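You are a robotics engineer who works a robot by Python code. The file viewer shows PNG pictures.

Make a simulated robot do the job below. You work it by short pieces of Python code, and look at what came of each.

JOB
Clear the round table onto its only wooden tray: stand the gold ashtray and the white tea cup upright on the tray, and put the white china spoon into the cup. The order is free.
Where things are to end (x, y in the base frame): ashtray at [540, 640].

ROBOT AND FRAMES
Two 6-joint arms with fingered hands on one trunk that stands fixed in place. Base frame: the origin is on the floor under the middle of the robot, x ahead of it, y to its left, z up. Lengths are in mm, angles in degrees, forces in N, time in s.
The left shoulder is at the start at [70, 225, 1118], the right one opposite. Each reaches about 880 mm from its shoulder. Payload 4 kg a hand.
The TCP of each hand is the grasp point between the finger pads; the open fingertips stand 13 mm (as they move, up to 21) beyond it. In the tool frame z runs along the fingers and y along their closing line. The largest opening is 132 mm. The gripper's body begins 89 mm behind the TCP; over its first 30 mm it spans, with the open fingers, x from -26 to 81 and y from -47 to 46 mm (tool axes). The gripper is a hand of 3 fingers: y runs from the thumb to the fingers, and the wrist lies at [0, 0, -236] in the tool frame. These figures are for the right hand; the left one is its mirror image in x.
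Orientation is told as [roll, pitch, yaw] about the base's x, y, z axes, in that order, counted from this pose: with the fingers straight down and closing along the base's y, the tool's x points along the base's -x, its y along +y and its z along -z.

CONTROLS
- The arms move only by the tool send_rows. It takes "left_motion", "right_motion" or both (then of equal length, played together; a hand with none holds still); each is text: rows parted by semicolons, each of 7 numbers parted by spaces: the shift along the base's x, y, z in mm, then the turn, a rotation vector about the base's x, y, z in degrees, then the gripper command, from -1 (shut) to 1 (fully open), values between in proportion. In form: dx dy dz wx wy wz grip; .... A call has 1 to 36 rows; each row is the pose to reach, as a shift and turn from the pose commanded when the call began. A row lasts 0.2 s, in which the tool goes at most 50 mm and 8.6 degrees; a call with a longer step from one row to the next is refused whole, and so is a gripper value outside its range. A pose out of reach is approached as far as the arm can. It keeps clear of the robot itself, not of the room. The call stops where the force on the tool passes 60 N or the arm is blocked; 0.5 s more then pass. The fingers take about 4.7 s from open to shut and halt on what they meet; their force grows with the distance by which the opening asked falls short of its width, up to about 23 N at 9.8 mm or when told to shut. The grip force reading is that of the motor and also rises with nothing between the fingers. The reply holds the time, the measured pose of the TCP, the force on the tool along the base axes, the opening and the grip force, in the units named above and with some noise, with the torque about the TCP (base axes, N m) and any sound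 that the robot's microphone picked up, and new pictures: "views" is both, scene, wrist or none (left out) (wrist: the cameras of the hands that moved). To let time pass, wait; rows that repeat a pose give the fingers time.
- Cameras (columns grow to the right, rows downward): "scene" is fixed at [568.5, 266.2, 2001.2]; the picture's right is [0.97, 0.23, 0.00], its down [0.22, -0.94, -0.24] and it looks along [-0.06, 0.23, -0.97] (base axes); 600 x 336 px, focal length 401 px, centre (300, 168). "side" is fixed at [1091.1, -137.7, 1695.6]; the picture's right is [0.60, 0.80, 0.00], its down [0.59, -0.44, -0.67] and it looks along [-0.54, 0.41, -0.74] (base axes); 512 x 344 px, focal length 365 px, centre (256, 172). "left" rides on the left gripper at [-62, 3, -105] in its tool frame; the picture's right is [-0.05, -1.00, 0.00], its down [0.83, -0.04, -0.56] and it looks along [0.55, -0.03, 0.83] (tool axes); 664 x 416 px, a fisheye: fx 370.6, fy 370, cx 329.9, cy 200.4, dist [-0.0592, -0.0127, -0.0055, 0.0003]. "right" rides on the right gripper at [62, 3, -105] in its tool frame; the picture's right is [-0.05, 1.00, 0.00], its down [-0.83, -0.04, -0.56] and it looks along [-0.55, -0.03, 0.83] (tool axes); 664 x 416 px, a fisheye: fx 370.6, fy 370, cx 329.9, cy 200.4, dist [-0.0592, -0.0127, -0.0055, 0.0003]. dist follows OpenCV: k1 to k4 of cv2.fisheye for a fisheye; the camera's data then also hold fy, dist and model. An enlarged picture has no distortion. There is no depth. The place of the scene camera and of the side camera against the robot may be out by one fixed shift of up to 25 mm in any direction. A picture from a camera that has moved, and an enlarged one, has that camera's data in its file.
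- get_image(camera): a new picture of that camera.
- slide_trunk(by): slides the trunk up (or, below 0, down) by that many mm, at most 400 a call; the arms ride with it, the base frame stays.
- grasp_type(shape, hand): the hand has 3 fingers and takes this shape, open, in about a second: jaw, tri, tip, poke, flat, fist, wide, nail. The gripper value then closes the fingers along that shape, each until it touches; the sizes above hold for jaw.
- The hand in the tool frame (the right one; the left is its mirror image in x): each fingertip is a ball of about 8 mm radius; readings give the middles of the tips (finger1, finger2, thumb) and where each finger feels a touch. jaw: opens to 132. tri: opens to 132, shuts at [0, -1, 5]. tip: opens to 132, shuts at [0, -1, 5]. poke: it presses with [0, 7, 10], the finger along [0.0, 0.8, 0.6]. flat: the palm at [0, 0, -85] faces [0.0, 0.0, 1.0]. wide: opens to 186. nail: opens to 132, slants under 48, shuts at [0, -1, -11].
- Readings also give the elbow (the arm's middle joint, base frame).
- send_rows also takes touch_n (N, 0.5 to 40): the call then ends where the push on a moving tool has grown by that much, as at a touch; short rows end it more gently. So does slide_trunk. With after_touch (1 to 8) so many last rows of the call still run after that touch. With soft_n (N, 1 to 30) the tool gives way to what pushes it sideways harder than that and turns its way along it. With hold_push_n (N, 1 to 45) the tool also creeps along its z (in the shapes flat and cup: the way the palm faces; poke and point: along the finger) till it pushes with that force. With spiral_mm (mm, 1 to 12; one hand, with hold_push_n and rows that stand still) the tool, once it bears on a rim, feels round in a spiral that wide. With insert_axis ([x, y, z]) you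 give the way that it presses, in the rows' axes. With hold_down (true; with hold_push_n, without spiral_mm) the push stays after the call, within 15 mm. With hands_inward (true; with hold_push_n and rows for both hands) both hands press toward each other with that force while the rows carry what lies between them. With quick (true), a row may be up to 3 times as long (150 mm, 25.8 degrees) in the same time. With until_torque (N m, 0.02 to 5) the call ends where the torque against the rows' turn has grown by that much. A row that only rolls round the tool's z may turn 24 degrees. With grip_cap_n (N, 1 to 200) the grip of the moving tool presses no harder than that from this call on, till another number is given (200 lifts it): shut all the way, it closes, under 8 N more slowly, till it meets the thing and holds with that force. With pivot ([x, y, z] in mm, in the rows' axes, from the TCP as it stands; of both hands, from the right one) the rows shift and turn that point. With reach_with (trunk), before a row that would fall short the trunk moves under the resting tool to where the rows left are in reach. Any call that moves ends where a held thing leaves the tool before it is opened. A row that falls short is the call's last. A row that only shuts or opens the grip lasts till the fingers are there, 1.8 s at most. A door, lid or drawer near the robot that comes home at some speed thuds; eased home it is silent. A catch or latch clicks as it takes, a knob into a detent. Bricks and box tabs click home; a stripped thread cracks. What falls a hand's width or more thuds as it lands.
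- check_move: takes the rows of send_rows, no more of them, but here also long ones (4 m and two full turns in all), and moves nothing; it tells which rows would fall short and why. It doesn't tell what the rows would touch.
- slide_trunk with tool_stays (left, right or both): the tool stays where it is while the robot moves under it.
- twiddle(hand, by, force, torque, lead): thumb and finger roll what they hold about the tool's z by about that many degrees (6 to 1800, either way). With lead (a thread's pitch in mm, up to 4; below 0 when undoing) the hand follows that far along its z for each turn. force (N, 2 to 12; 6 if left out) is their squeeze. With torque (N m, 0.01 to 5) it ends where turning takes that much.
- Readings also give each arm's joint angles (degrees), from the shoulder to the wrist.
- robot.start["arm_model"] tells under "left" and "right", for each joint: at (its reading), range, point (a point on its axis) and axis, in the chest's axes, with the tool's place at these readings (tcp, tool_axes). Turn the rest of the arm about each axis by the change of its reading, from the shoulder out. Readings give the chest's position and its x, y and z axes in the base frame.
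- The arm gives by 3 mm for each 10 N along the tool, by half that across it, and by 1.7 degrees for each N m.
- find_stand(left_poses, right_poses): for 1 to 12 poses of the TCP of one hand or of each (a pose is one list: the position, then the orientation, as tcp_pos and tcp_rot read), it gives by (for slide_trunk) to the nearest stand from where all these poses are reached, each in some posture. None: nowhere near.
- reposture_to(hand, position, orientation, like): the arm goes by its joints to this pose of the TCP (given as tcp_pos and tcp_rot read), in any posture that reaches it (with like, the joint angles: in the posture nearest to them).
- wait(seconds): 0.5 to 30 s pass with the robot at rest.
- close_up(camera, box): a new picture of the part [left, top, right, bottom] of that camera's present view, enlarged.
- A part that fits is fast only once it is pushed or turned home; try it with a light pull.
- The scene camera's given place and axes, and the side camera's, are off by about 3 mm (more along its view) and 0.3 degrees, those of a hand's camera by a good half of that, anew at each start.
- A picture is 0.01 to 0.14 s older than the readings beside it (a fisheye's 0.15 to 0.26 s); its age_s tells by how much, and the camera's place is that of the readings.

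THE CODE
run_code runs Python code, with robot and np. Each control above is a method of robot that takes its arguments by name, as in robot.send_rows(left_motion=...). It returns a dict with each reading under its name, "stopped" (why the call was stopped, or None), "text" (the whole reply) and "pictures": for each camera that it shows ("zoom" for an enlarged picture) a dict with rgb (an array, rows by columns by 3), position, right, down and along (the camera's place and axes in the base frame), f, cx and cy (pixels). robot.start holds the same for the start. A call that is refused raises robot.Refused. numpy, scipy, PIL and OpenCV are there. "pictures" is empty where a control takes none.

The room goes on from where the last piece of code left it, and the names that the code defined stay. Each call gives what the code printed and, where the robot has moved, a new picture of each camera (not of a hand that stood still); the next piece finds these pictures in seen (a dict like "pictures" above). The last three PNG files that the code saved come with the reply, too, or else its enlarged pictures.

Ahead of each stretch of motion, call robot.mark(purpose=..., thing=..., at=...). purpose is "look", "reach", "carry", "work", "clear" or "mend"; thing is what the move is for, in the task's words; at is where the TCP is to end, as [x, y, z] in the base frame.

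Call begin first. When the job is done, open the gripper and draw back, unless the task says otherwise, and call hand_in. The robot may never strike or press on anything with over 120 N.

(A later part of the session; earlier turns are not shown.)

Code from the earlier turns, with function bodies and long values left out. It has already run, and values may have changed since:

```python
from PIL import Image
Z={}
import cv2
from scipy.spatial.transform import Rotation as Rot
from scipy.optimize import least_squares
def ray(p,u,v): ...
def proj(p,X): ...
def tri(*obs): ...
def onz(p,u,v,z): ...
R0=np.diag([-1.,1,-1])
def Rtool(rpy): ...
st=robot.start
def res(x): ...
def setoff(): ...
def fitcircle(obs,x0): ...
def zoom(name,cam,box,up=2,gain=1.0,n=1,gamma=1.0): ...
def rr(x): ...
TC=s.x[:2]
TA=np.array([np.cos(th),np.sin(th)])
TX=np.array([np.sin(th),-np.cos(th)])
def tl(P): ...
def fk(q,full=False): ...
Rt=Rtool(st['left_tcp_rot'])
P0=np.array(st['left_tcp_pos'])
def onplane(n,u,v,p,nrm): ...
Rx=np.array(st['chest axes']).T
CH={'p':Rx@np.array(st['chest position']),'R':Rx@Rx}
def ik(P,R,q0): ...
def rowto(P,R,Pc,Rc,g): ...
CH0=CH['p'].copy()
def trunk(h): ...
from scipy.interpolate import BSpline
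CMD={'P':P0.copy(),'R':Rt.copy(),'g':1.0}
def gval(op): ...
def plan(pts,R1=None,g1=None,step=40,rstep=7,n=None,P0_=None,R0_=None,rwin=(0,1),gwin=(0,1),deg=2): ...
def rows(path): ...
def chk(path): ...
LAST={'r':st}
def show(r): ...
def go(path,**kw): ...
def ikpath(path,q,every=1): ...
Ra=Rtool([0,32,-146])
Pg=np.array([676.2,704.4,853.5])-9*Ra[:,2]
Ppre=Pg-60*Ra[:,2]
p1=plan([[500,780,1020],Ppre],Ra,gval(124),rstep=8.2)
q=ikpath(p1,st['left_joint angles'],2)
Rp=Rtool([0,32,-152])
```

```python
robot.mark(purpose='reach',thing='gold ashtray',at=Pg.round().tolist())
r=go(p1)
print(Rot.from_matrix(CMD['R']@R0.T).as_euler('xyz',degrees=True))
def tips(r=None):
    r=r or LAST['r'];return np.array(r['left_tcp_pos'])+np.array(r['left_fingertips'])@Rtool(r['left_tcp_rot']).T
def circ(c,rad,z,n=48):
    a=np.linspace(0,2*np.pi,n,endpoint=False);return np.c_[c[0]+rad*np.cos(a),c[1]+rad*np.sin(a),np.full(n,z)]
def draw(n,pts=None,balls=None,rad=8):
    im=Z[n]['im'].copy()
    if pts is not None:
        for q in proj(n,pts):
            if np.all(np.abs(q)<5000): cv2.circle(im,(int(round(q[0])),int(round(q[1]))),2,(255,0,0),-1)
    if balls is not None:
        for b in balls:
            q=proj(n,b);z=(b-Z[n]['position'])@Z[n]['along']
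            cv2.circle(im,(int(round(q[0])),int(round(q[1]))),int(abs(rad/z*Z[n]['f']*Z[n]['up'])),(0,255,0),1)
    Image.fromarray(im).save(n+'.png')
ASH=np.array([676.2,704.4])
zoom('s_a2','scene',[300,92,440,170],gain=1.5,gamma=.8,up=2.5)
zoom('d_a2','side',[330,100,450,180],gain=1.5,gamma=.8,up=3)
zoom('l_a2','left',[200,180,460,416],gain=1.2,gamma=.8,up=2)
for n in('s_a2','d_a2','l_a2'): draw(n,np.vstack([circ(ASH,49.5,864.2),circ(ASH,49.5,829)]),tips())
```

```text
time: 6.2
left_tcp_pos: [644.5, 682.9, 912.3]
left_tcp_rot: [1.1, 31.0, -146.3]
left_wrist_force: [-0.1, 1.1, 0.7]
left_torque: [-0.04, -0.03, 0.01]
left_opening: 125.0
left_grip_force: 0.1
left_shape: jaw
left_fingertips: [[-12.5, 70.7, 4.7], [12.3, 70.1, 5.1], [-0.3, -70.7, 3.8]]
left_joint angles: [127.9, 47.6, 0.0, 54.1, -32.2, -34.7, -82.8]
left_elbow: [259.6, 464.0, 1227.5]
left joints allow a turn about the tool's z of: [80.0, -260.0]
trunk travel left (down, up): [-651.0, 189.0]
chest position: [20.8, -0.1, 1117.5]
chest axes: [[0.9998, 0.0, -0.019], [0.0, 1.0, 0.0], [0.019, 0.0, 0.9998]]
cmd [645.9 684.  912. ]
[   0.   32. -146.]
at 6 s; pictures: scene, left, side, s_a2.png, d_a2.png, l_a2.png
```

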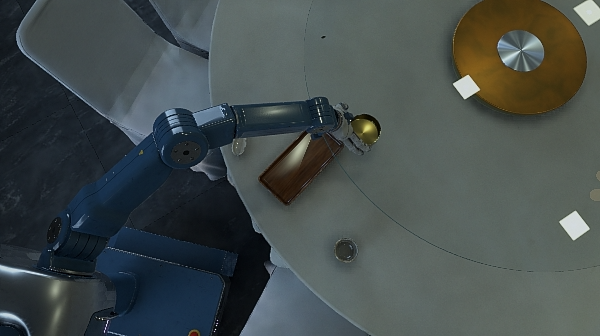

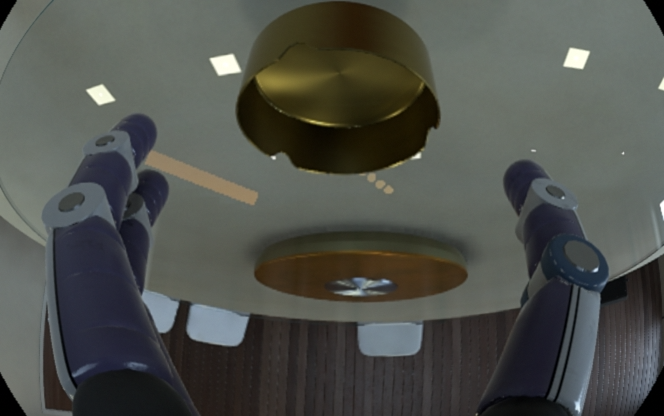

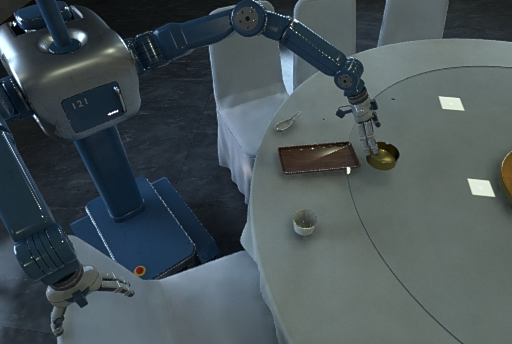

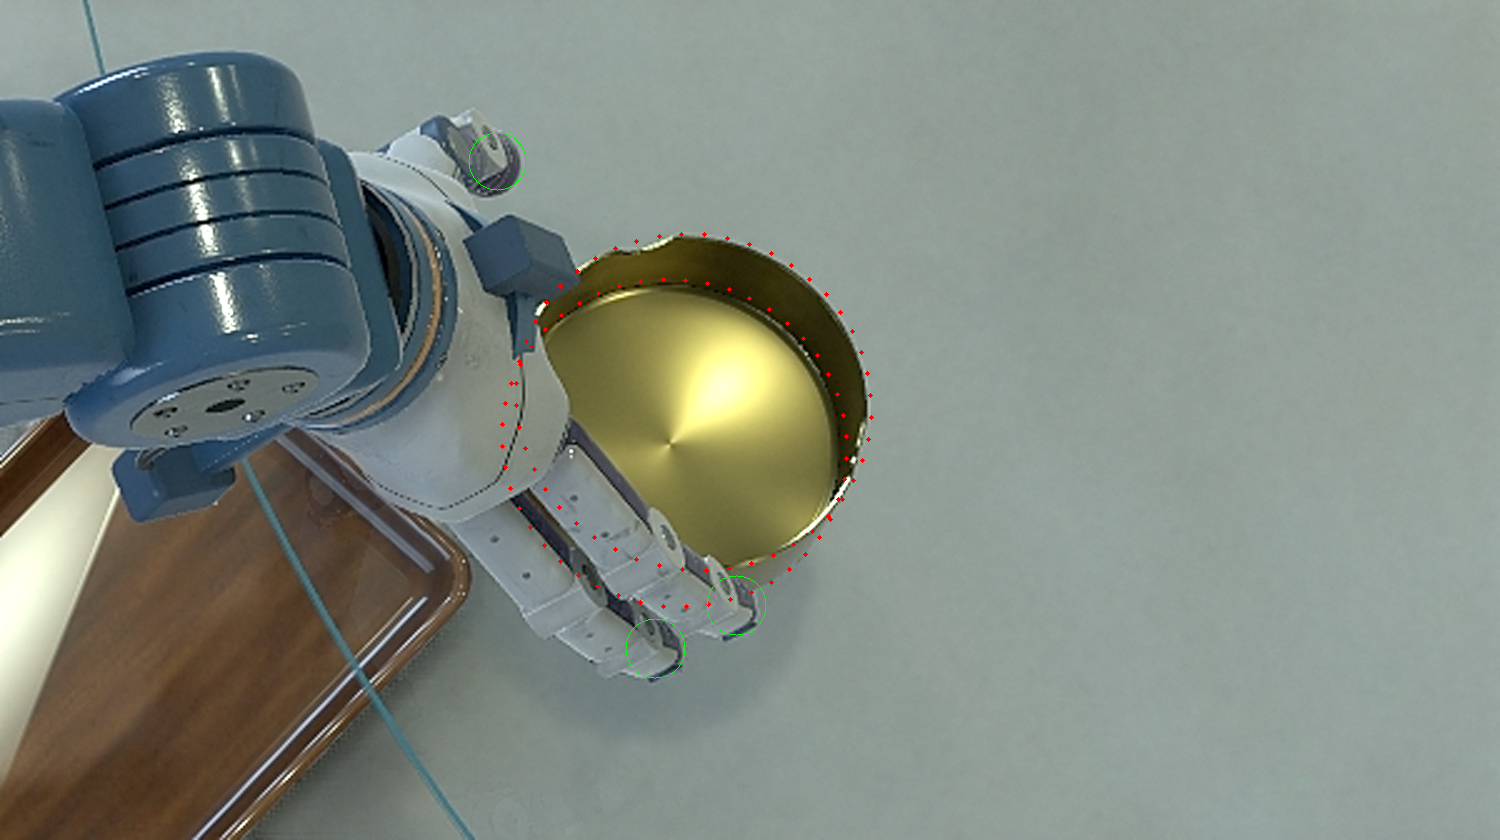

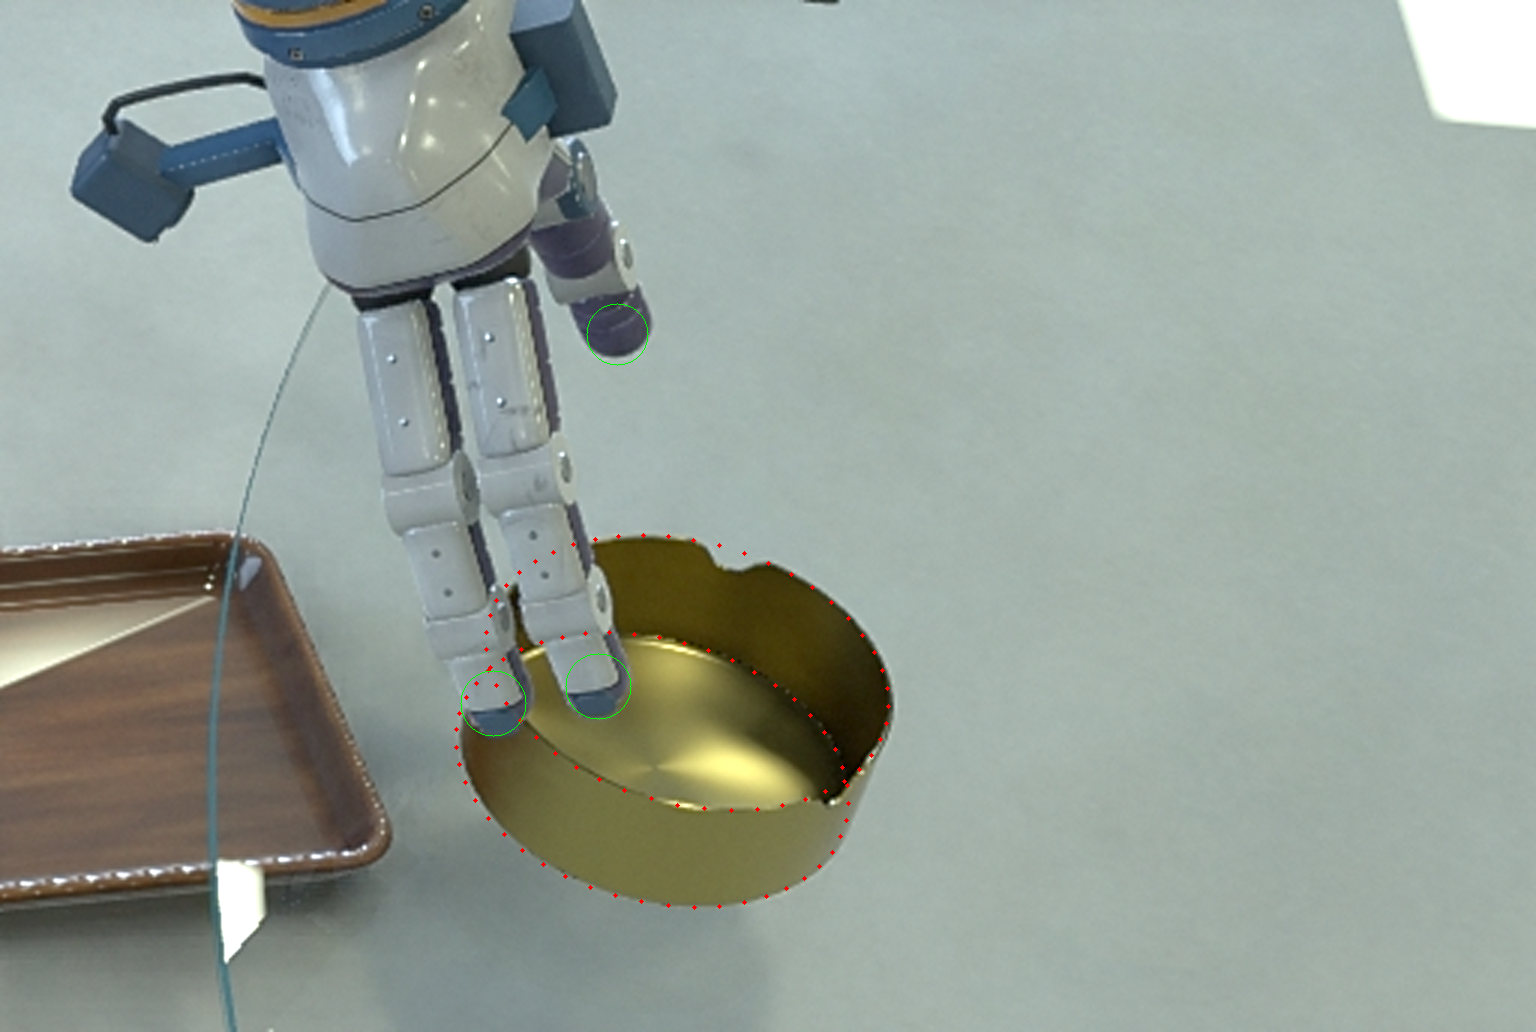

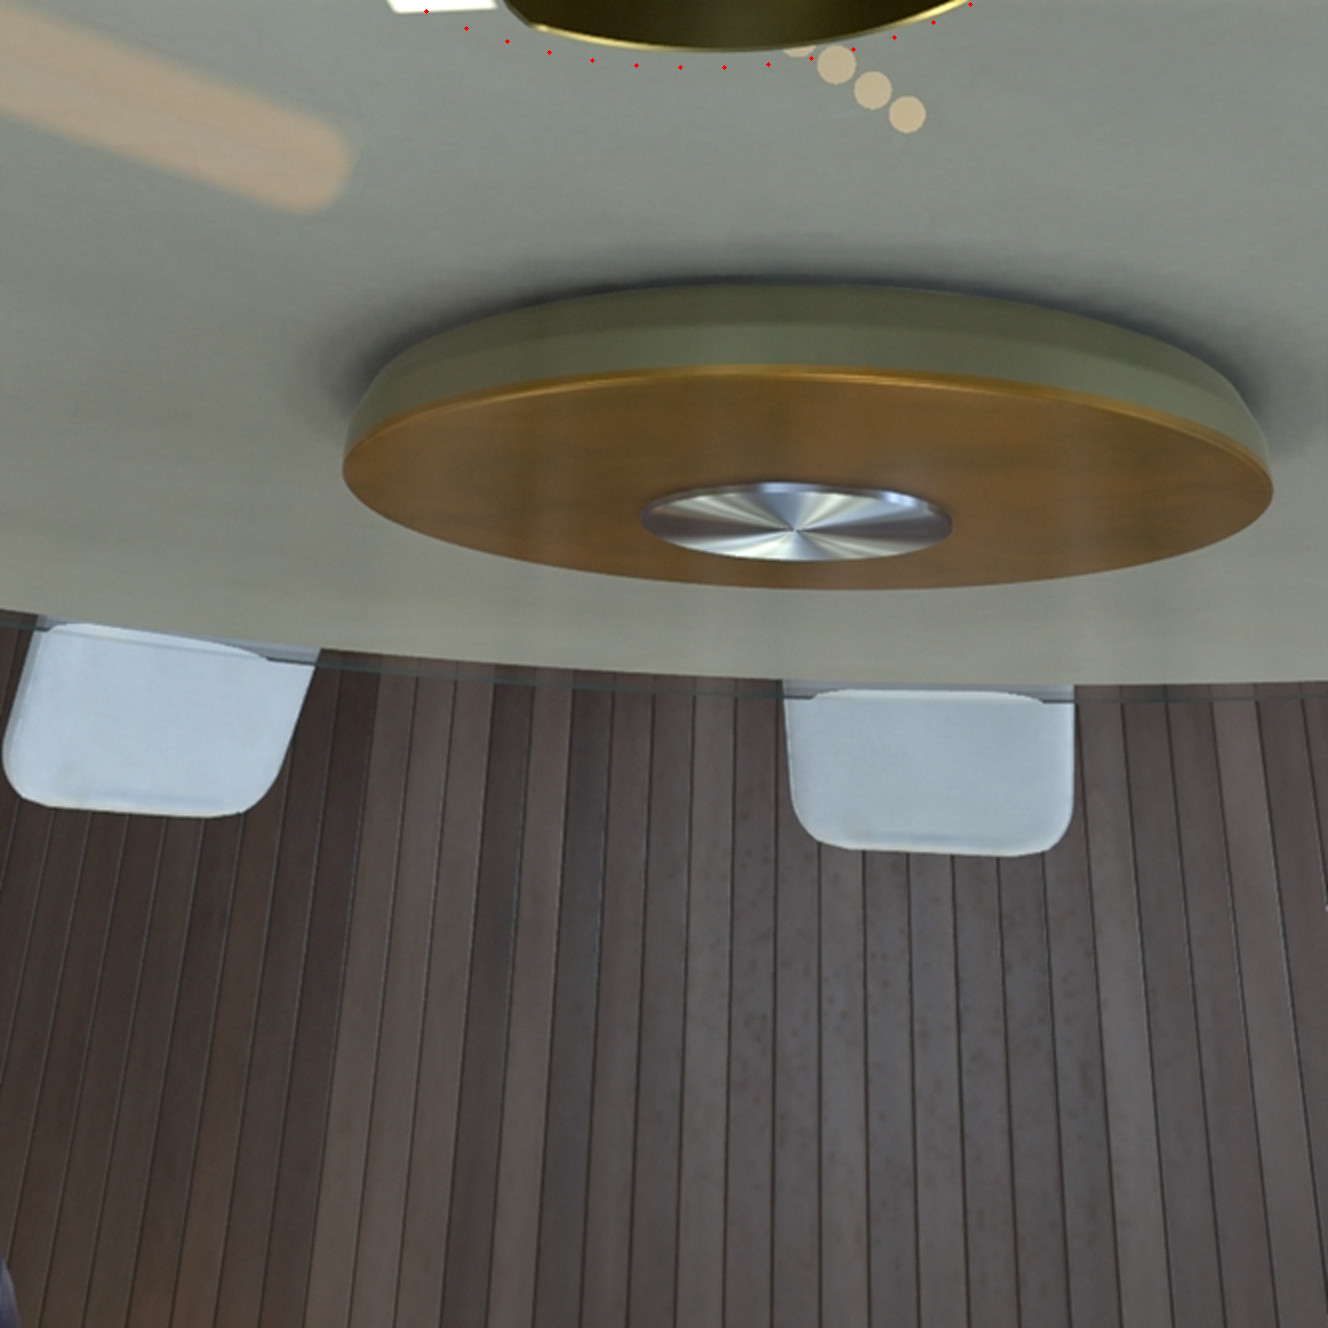

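```python
zoom('l_a3','left',[215,0,465,200],gain=1.4,gamma=.7,up=2)
draw('l_a3',np.vstack([circ(ASH,49.5,864.2),circ(ASH,49.5,829)]))
r=robot.get_image(camera='left');print(r['text'][:600])
print(Z['l_a3']['position'],(Z['l_a3']['position']-np.array(LAST['r']['left_tcp_pos']))@Rtool(LAST['r']['left_tcp_rot']))
```

```text
taken
[555.8 621.8 971.5] [ -61.82265712    3.65638712 -106.16086802]
at 6 s; pictures: l_a3.png
```

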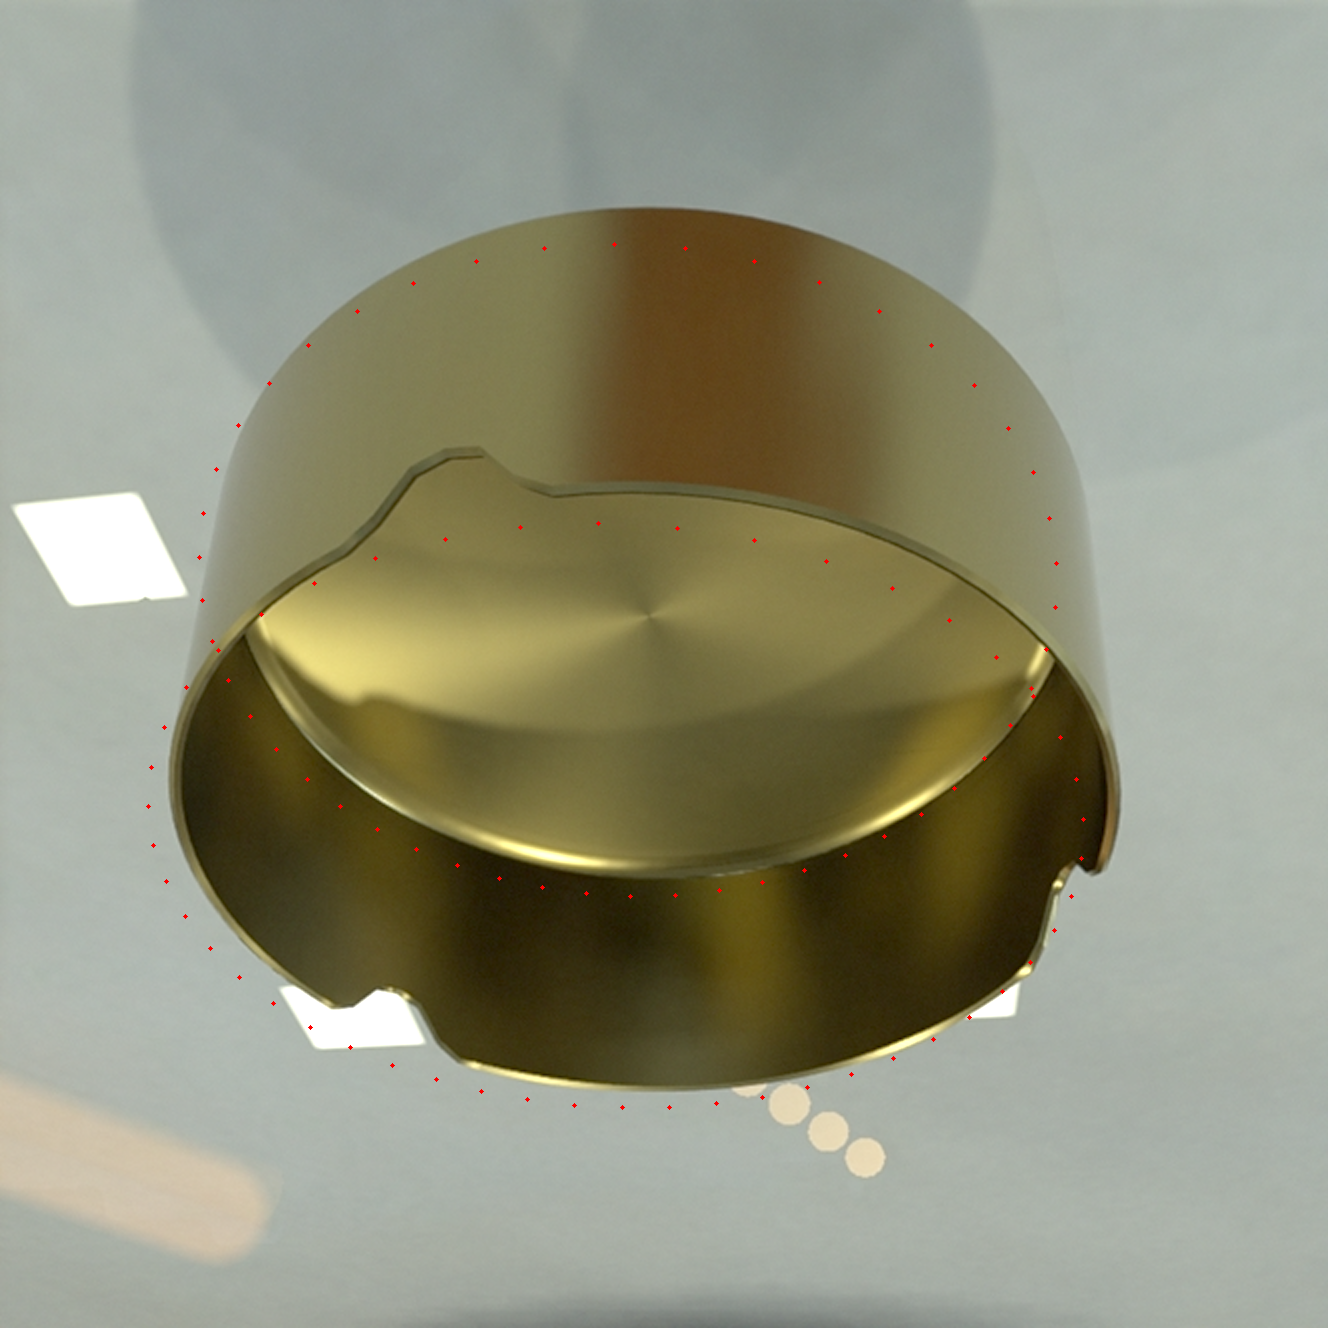

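```python
rim=[(169,785),(200,670),(300,572),(620,481),(780,498),(950,562),(1070,662),(1120,800),(950,1023),(820,1073),(660,1091),(500,1073),(270,968),(205,893)]
bot=[(650,207),(500,231),(400,275),(300,351),(800,233),(900,279),(1000,362)]
for rad in (49.3,50):
    s=least_squares(lambda x:[np.linalg.norm(onz('l_a3',u,v,x[2])[:2]-x[:2])-rad for u,v in rim]+[np.linalg.norm(onz('l_a3',u,v,x[3])[:2]-x[:2])-rad for u,v in bot],[676,704,864,829]);print(rad,s.x.round(1),np.abs(s.fun).max())
print(tri(('l_a3',650,617),('s_ash',872,399),('d_ash',668,375)),tri(('l_a3',650,617),('s_ash',872,399)))
zoom('l_f','left',[80,95,220,235],gain=1.6,gamma=.7,up=1);draw('l_f',None,tips())
zoom('l_t','left',[470,130,590,250],gain=1.6,gamma=.7,up=1);draw('l_t',None,tips())
```

```text
49.3 [671.6 704.4 863.7 830. ] 0.734301053155356
50 [673.3 705.6 862.1 828. ] 0.7447272340735935
(array([675.4, 706.5, 825.1]), [1.1, 1.8, 1.7]) (array([676. , 706.7, 822.6]), [1.1, 1.1])
at 6 s; pictures: l_f.png, l_t.png
```

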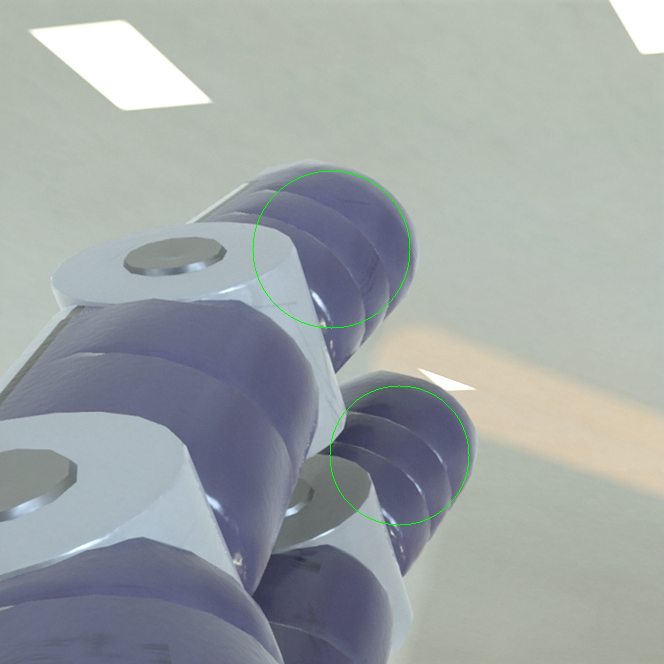

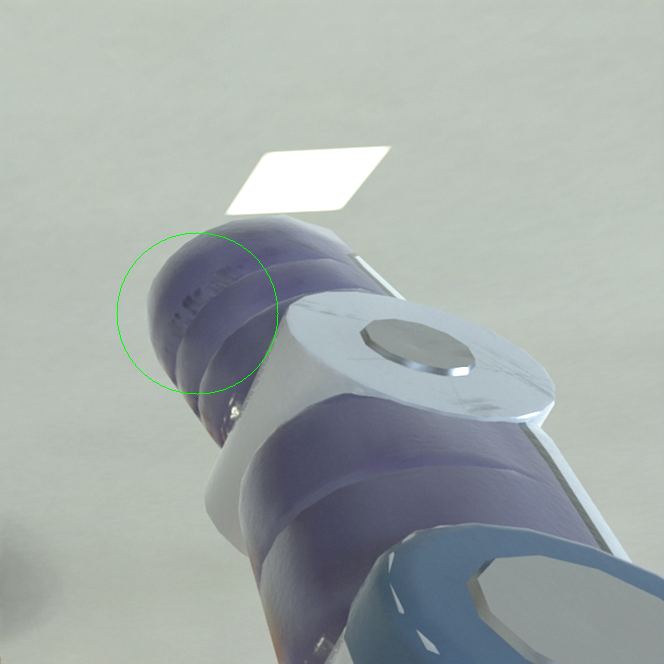

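```python
def sync(r=None):
    r=r or LAST['r'];CMD['P']=np.array(r['left_tcp_pos'],float);CMD['R']=Rtool(r['left_tcp_rot'])
sync()
ASH=np.array([675.0,704.3])
Ra=Rtool([0,32.5,-146]);Pg=np.r_[ASH,852.0]-5*Ra[:,2];print(Pg)
p=plan([Pg],Ra,gval(116),n=5,gwin=(0.4,1))
c=robot.check_move(left_motion=rows(p));print(c['text'])
if c['text'].startswith('every'):
    r=go(p);print(tips().round(1))
    zoom('d_a2','side',[330,100,450,180],gain=1.5,gamma=.8,up=2)
    zoom('s_a2','scene',[300,92,440,170],gain=1.5,gamma=.8,up=2)
```

```text
[672.77279218 702.79772936 856.21695723]
every row is in reach
left fingertips at the last pose, as now bent (base frame): [[706.0, 639.0, 845.0], [722.0, 651.0, 858.0], [634.0, 762.0, 853.0]]
time: 7.8
left_tcp_pos: [672.9, 701.2, 856.2]
left_tcp_rot: [-0.1, 32.4, -146.1]
left_wrist_force: [1.1, -0.7, 0.5]
left_torque: [0.03, 0.0, -0.01]
left_opening: 116.2
left_grip_force: 0.1
left_shape: jaw
left_fingertips: [[-12.1, 65.1, 6.0], [12.3, 64.4, 6.3], [0.8, -64.3, 5.4]]
left_joint angles: [106.7, 42.6, 0.0, 34.8, -8.7, -35.0, -94.9]
left_elbow: [305.7, 444.8, 1157.9]
left joints allow a turn about the tool's z of: [70.0, -260.0]
trunk travel left (down, up): [-651.0, 189.0]
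chest position: [20.9, -0.2, 1117.5]
chest axes: [[0.9998, 0.0, -0.0192], [0.0, 1.0, 0.0], [0.0192, 0.0, 0.9998]]
cmd [672.8 702.8 856.2]
[[703.4 643.3 844.6]
 [720.3 655.5 857.4]
 [639.9 756.5 852.2]]
at 8 s; pictures: scene, left, side, d_a2.png, s_a2.png
```

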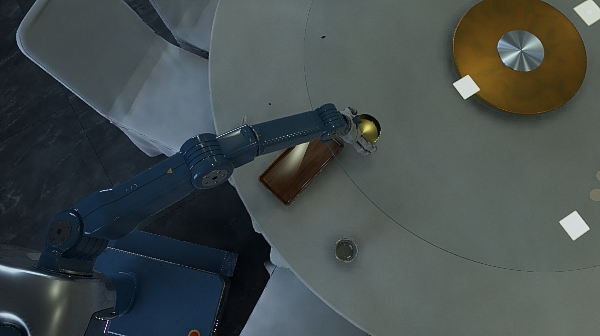

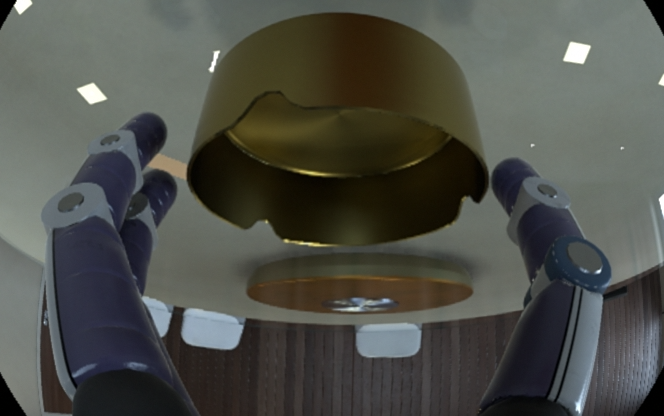

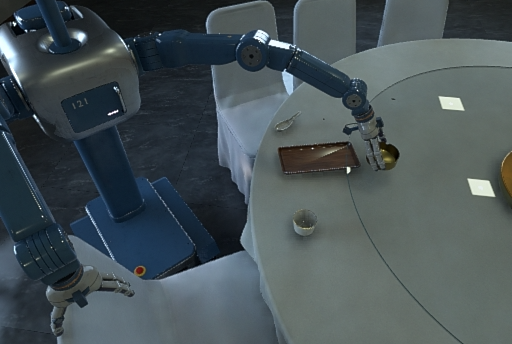

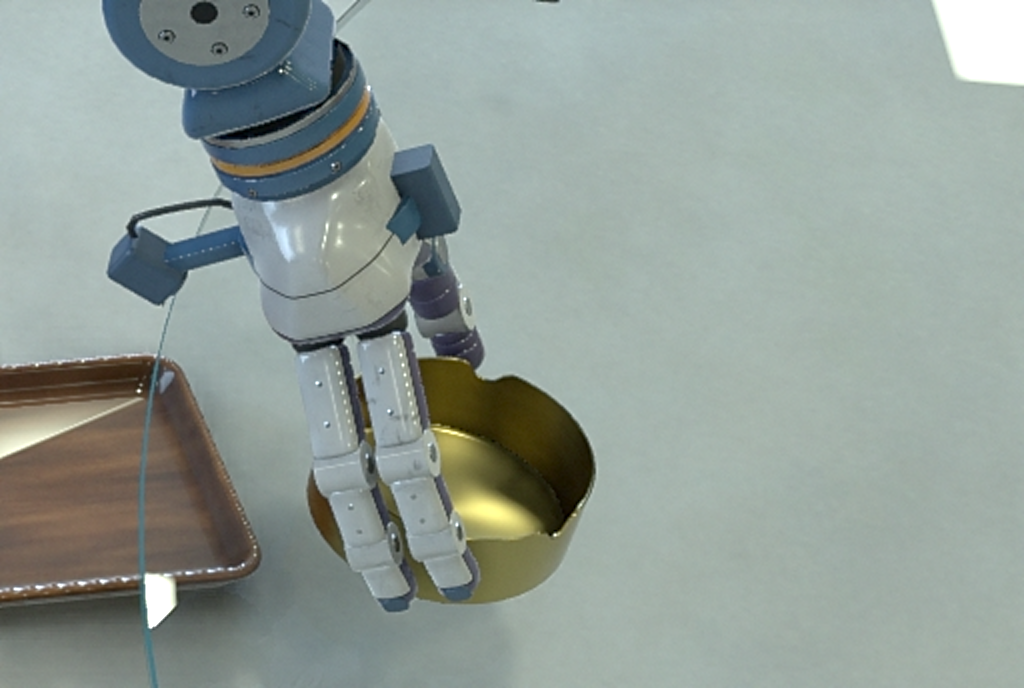

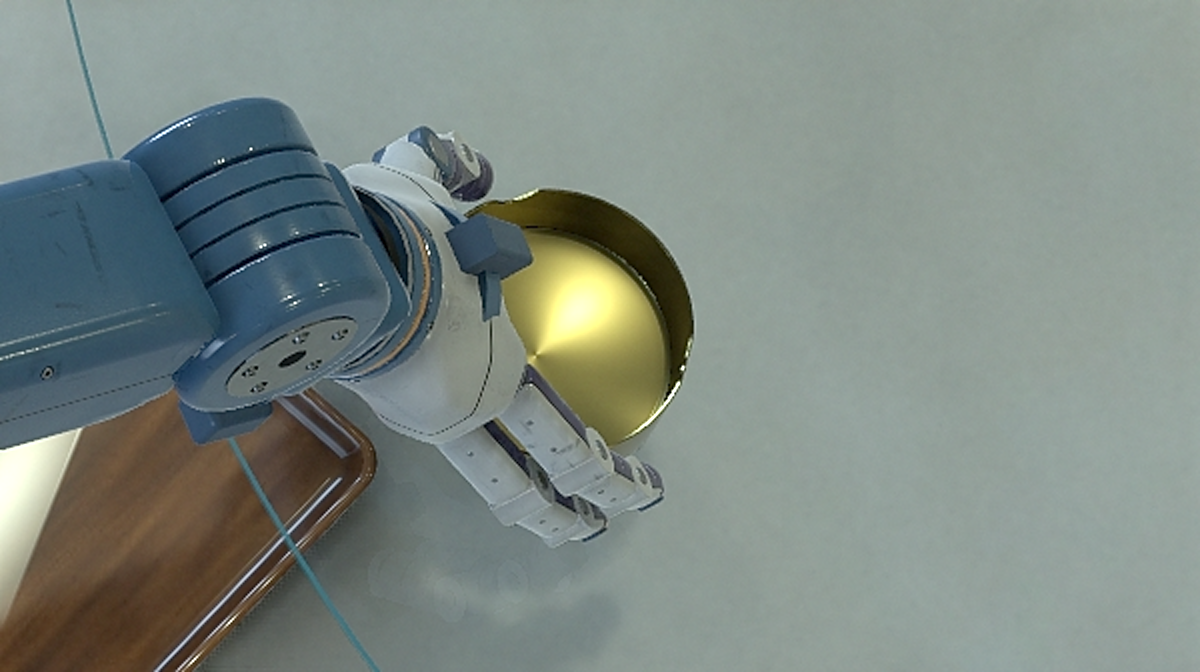

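```python
Pg2=CMD['P']+[-1.3,1.5,1.5]
r=go([(Pg2,Ra,gval(110)),(Pg2,Ra,-1)],grip_cap_n=14);print(tips().round(1))
```

```text
time: 10.2
left_tcp_pos: [670.1, 703.7, 855.8]
left_tcp_rot: [0.0, 32.4, -146.0]
left_wrist_force: [-0.7, 0.3, 0.4]
left_torque: [-0.01, -0.02, 0.0]
left_opening: 87.1
left_grip_force: 14.1
left_shape: jaw
left_fingertips: [[-11.5, 48.2, 5.1], [12.1, 50.4, 5.5], [-0.1, -58.8, 3.8]]
left_touch: [[-10.3, 43.8, 6.1], [11.3, 44.9, 4.7], [-0.1, -52.8, -1.1]]
left_joint angles: [107.6, 43.0, 0.0, 35.7, -9.3, -34.7, -94.8]
left_elbow: [303.2, 442.6, 1158.9]
left joints allow a turn about the tool's z of: [70.0, -260.0]
trunk travel left (down, up): [-651.0, 189.0]
chest position: [21.1, 0.0, 1117.5]
chest axes: [[0.9998, 0.0, -0.0193], [0.0, 1.0, -0.0001], [0.0193, 0.0001, 0.9998]]
cmd [671.5 704.3 857.7]
[[691.3 659.8 845.3]
 [709.2 669.3 857.6]
 [638.8 753.5 852.5]]
at 10 s; pictures: scene, left, side
```

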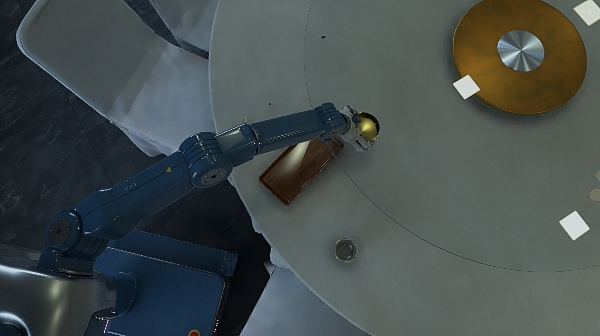

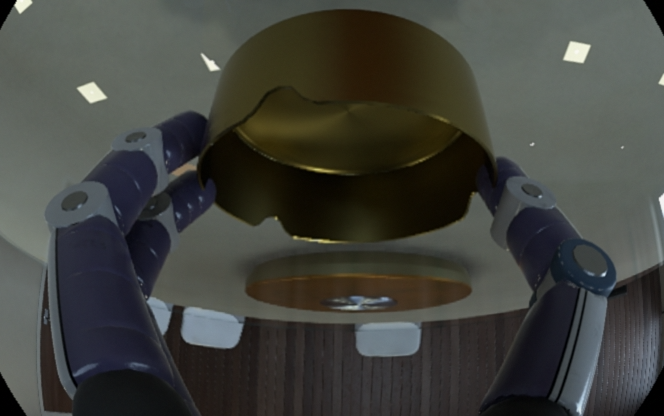

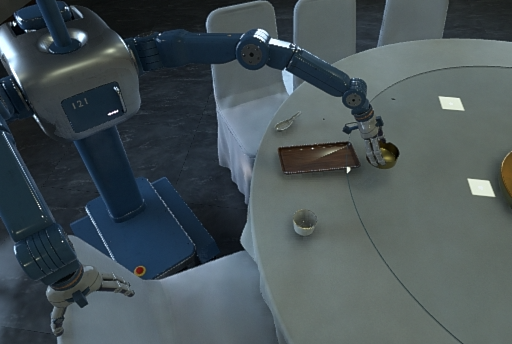

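```python
zoom('l_h0','left',[180,0,510,260],gain=1.4,gamma=.7,up=1.5)
zoom('s_h0','scene',[300,92,440,170],gain=1.5,gamma=.8,up=2)
rg=LAST['r']
robot.mark(purpose='carry',thing='gold ashtray',at=[538,634,800])
def slide(by,**kw):
    r=robot.slide_trunk(by=by,**kw);LAST['r']=r
    print('\n'.join(l for l in r['text'].split('\n') if not l.startswith('right')))
    if 'tool_stays' not in kw: CMD['P']=CMD['P']+np.array([0.019,0,1])*by
    return r
r=slide(65);print(CMD['P'])
zoom('l_h1','left',[180,0,510,260],gain=1.4,gamma=.7,up=1.5)
zoom('d_h1','side',[330,95,450,175],gain=1.5,gamma=.8,up=2)
Image.fromarray(Z['l_h0']['im']).save('l_h0.png')
```

```text
time: 11.6
left_tcp_pos: [670.4, 703.5, 920.9]
left_tcp_rot: [0.0, 32.4, -146.1]
left_wrist_force: [0.2, -0.1, -1.6]
left_torque: [0.01, 0.0, 0.02]
left_opening: 86.3
left_grip_force: 13.5
left_shape: jaw
left_fingertips: [[-11.5, 48.2, 5.1], [12.1, 50.4, 5.5], [-0.1, -58.8, 3.8]]
left_touch: [[-10.1, 44.5, 6.4], [11.9, 44.3, 4.9], [0.4, -52.7, -1.0]]
left_joint angles: [107.9, 43.1, 0.0, 36.2, -9.7, -34.5, -94.8]
left_elbow: [301.5, 446.6, 1227.4]
trunk travel left (down, up): [-716.0, 124.0]
chest position: [22.7, -0.2, 1181.9]
chest axes: [[0.9998, 0.0, -0.0197], [0.0, 1.0, -0.0003], [0.0197, 0.0003, 0.9998]]
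[672.70779218 704.29772936 922.71695723]
at 12 s; pictures: scene, right, left, side, l_h1.png, d_h1.png, l_h0.png
```

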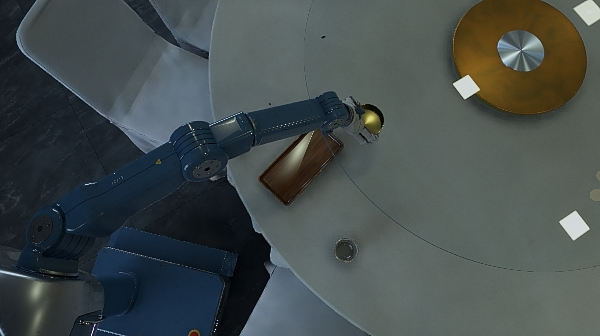

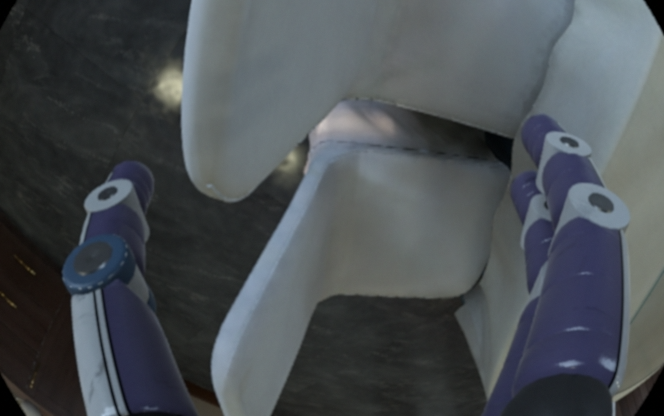

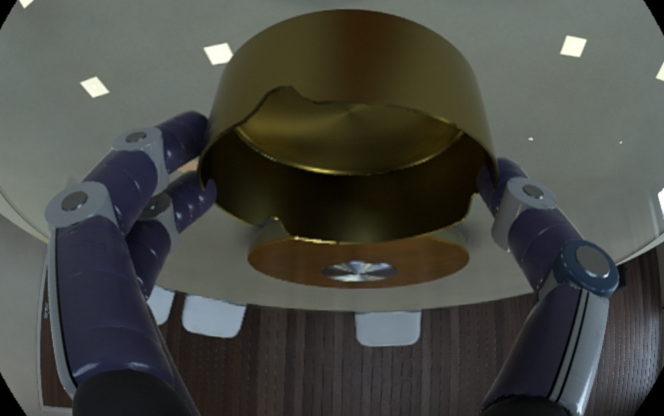

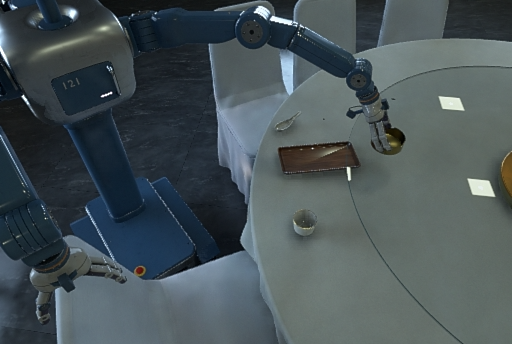

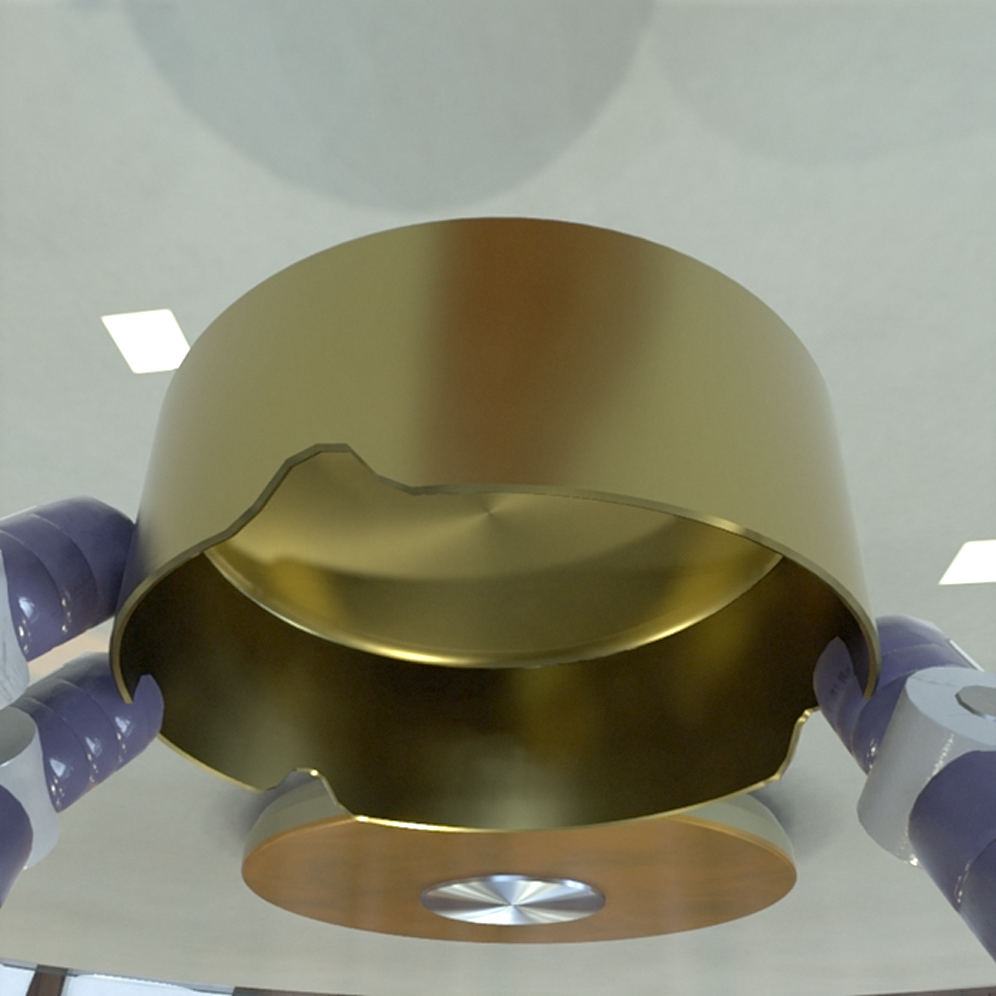

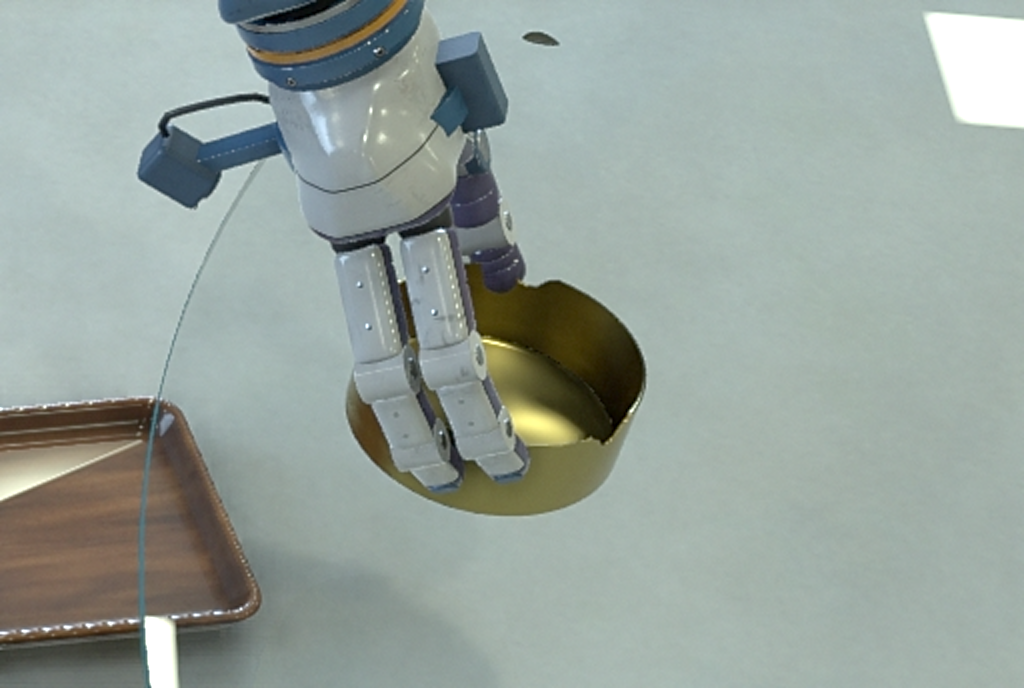

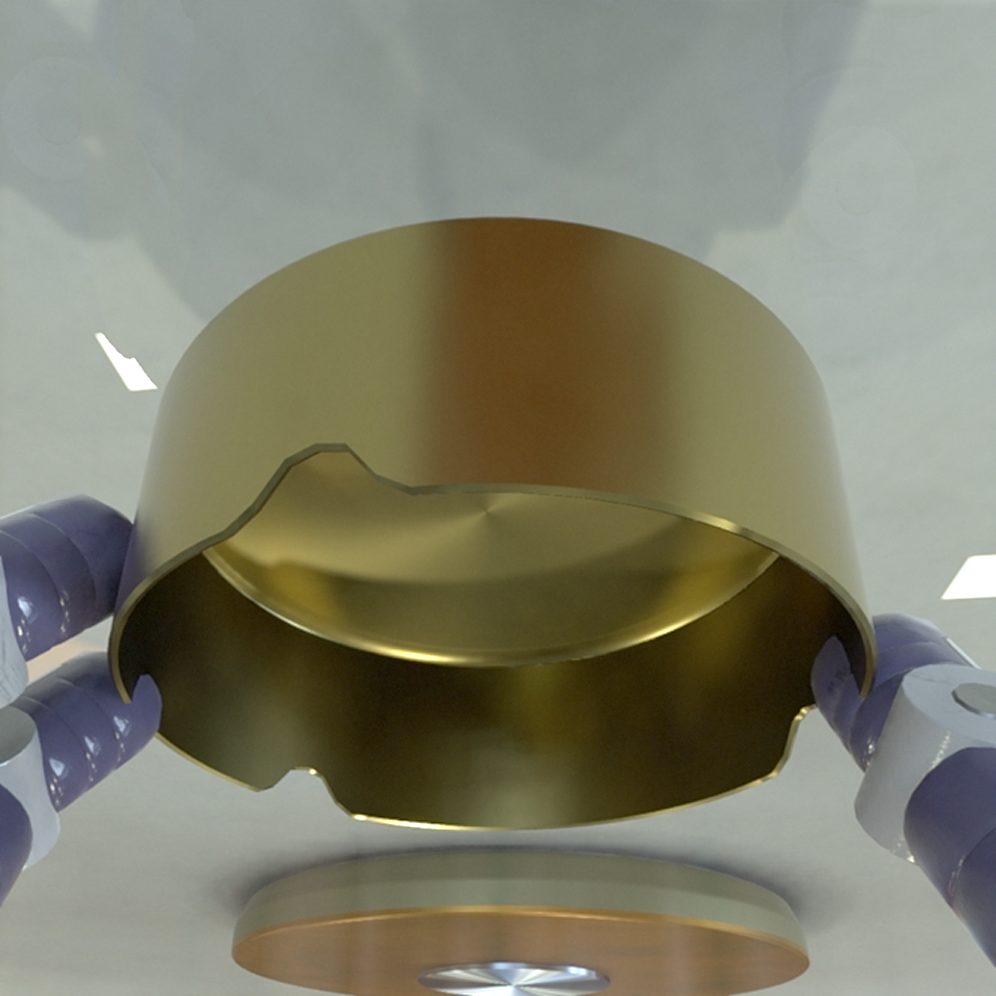

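```python
HOFF=-1.8*np.array([-0.05,-1,0])+0.8*np.array([0.83,-0.04,-0.56])
def hoff(n,r=None): Z[n]['off']=Rtool((r or LAST['r'])['left_tcp_rot'])@HOFF
hoff('l_h1')
rim=[(110,655),(135,590),(200,543),(480,483),(600,491),(740,524),(830,577),(881,660),(700,805),(600,824),(500,831),(400,826),(200,764)]
s=least_squares(lambda x:[np.linalg.norm(onz('l_h1',u,v,x[2])[:2]-x[:2])-49.6 for u,v in rim],[676,704,930]);print(s.x.round(1),np.abs(s.fun).max())
sync()
dA=(s.x-CMD['P'])@CMD['R'];print('rim centre in tool',dA)
GC=np.array([1111.6,1088.4]);GR=691.5
Rp=Rtool([0,32.4,-152])
def ashtcp(a,z,c=0): 
    d=Rp@dA;return np.r_[TC+a*TA+c*TX-d[:2],z]
p=plan([[620,600,905],[555,580,850],ashtcp(29,832),ashtcp(30,812)],Rp,step=30)
trunk(65);q=ikpath(p,LAST['r']['left_joint angles']);chk(p+[(ashtcp(30,801),Rp,-1),(ashtcp(62,801),Rp,-1)])
for P,R,g in p:
    c=P+R@dA;print(tl(c),'bottom',round(c[2]-36),'glass gap',round(np.linalg.norm(c[:2]-GC)-GR-50))
```

```text
[669.6 708.  928.1] 1.3836699229595766
rim centre in tool [ 5.40717107 -4.2398887  -5.10533786]
0 [668. 699. 920.] [110.  43.   0.  40. -12. -32. -93.] 0.0 [ 324.  448. 1228.]
1 [662. 687. 918.] [115.  44.   0.  47. -20. -29. -89.] 0.0 [ 316.  451. 1246.]
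2 [651. 667. 914.] [121.  46.   0.  58. -32. -24. -79.] 0.0 [ 302.  458. 1266.]
3 [638. 643. 909.] [126.  48.   0.  68. -49. -21. -65.] 0.0 [ 287.  465. 1281.]
4 [623. 621. 901.] [131.  50.   0.  76. -67. -20. -49.] 0.0 [ 271.  473. 1290.]
5 [606. 602. 891.] [134.  53.   0.  83. -85. -21. -35.] 0.0 [ 255.  483. 1292.]
6 [586. 590. 877.] [136.  57.   0.  89. -99. -22. -24.] 0.0 [ 238.  496. 1285.]
7 [565. 586. 859.] [ 138.   62.    0.   93. -110.  -24.  -19.] 0.0 [ 218.  511. 1271.]
8 [544. 590. 843.] [ 141.   69.    0.   95. -116.  -27.  -19.] 0.0 [ 190.  527. 1249.]
9 [530. 602. 829.] [ 142.   74.    0.   94. -118.  -28.  -24.] 0.0 [ 171.  536. 1229.]
10 [527. 605. 816.] [ 138.   73.    0.   93. -120.  -24.  -20.] 0.0 [ 180.  534. 1230.]
11 [527. 605. 812.] [ 136.   72.    0.   93. -121.  -23.  -18.] 0.0 [ 185.  532. 1232.]
every row is in reach
left fingertips at the last pose, as now bent (base frame): [[559.0, 586.0, 791.0], [577.0, 594.0, 805.0], [516.0, 685.0, 799.0]]
[181.5  75.4 927.4] bottom 891 glass gap -154
[167.7  76.2 925.4] bottom 889 glass gap -141
[144.9  77.  921.5] bottom 885 glass gap -120
[117.9  76.9 915.8] bottom 880 glass gap -94
[ 91.3  75.  908.5] bottom 872 glass gap -68
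[ 66.2  70.  898.5] bottom 863 glass gap -43
[ 45.8  59.1 883.8] bottom 848 glass gap -20
[ 31.8  42.9 866.4] bottom 830 glass gap -2
[ 25.   22.1 850.2] bottom 814 glass gap 11
[ 28.3   4.6 836.4] bottom 800 glass gap 14
[2.970e+01 2.000e-01 8.237e+02] bottom 788 glass gap 14
[ 30.   -0.  819.2] bottom 783 glass gap 14
at 12 s; pictures: scene, side
```

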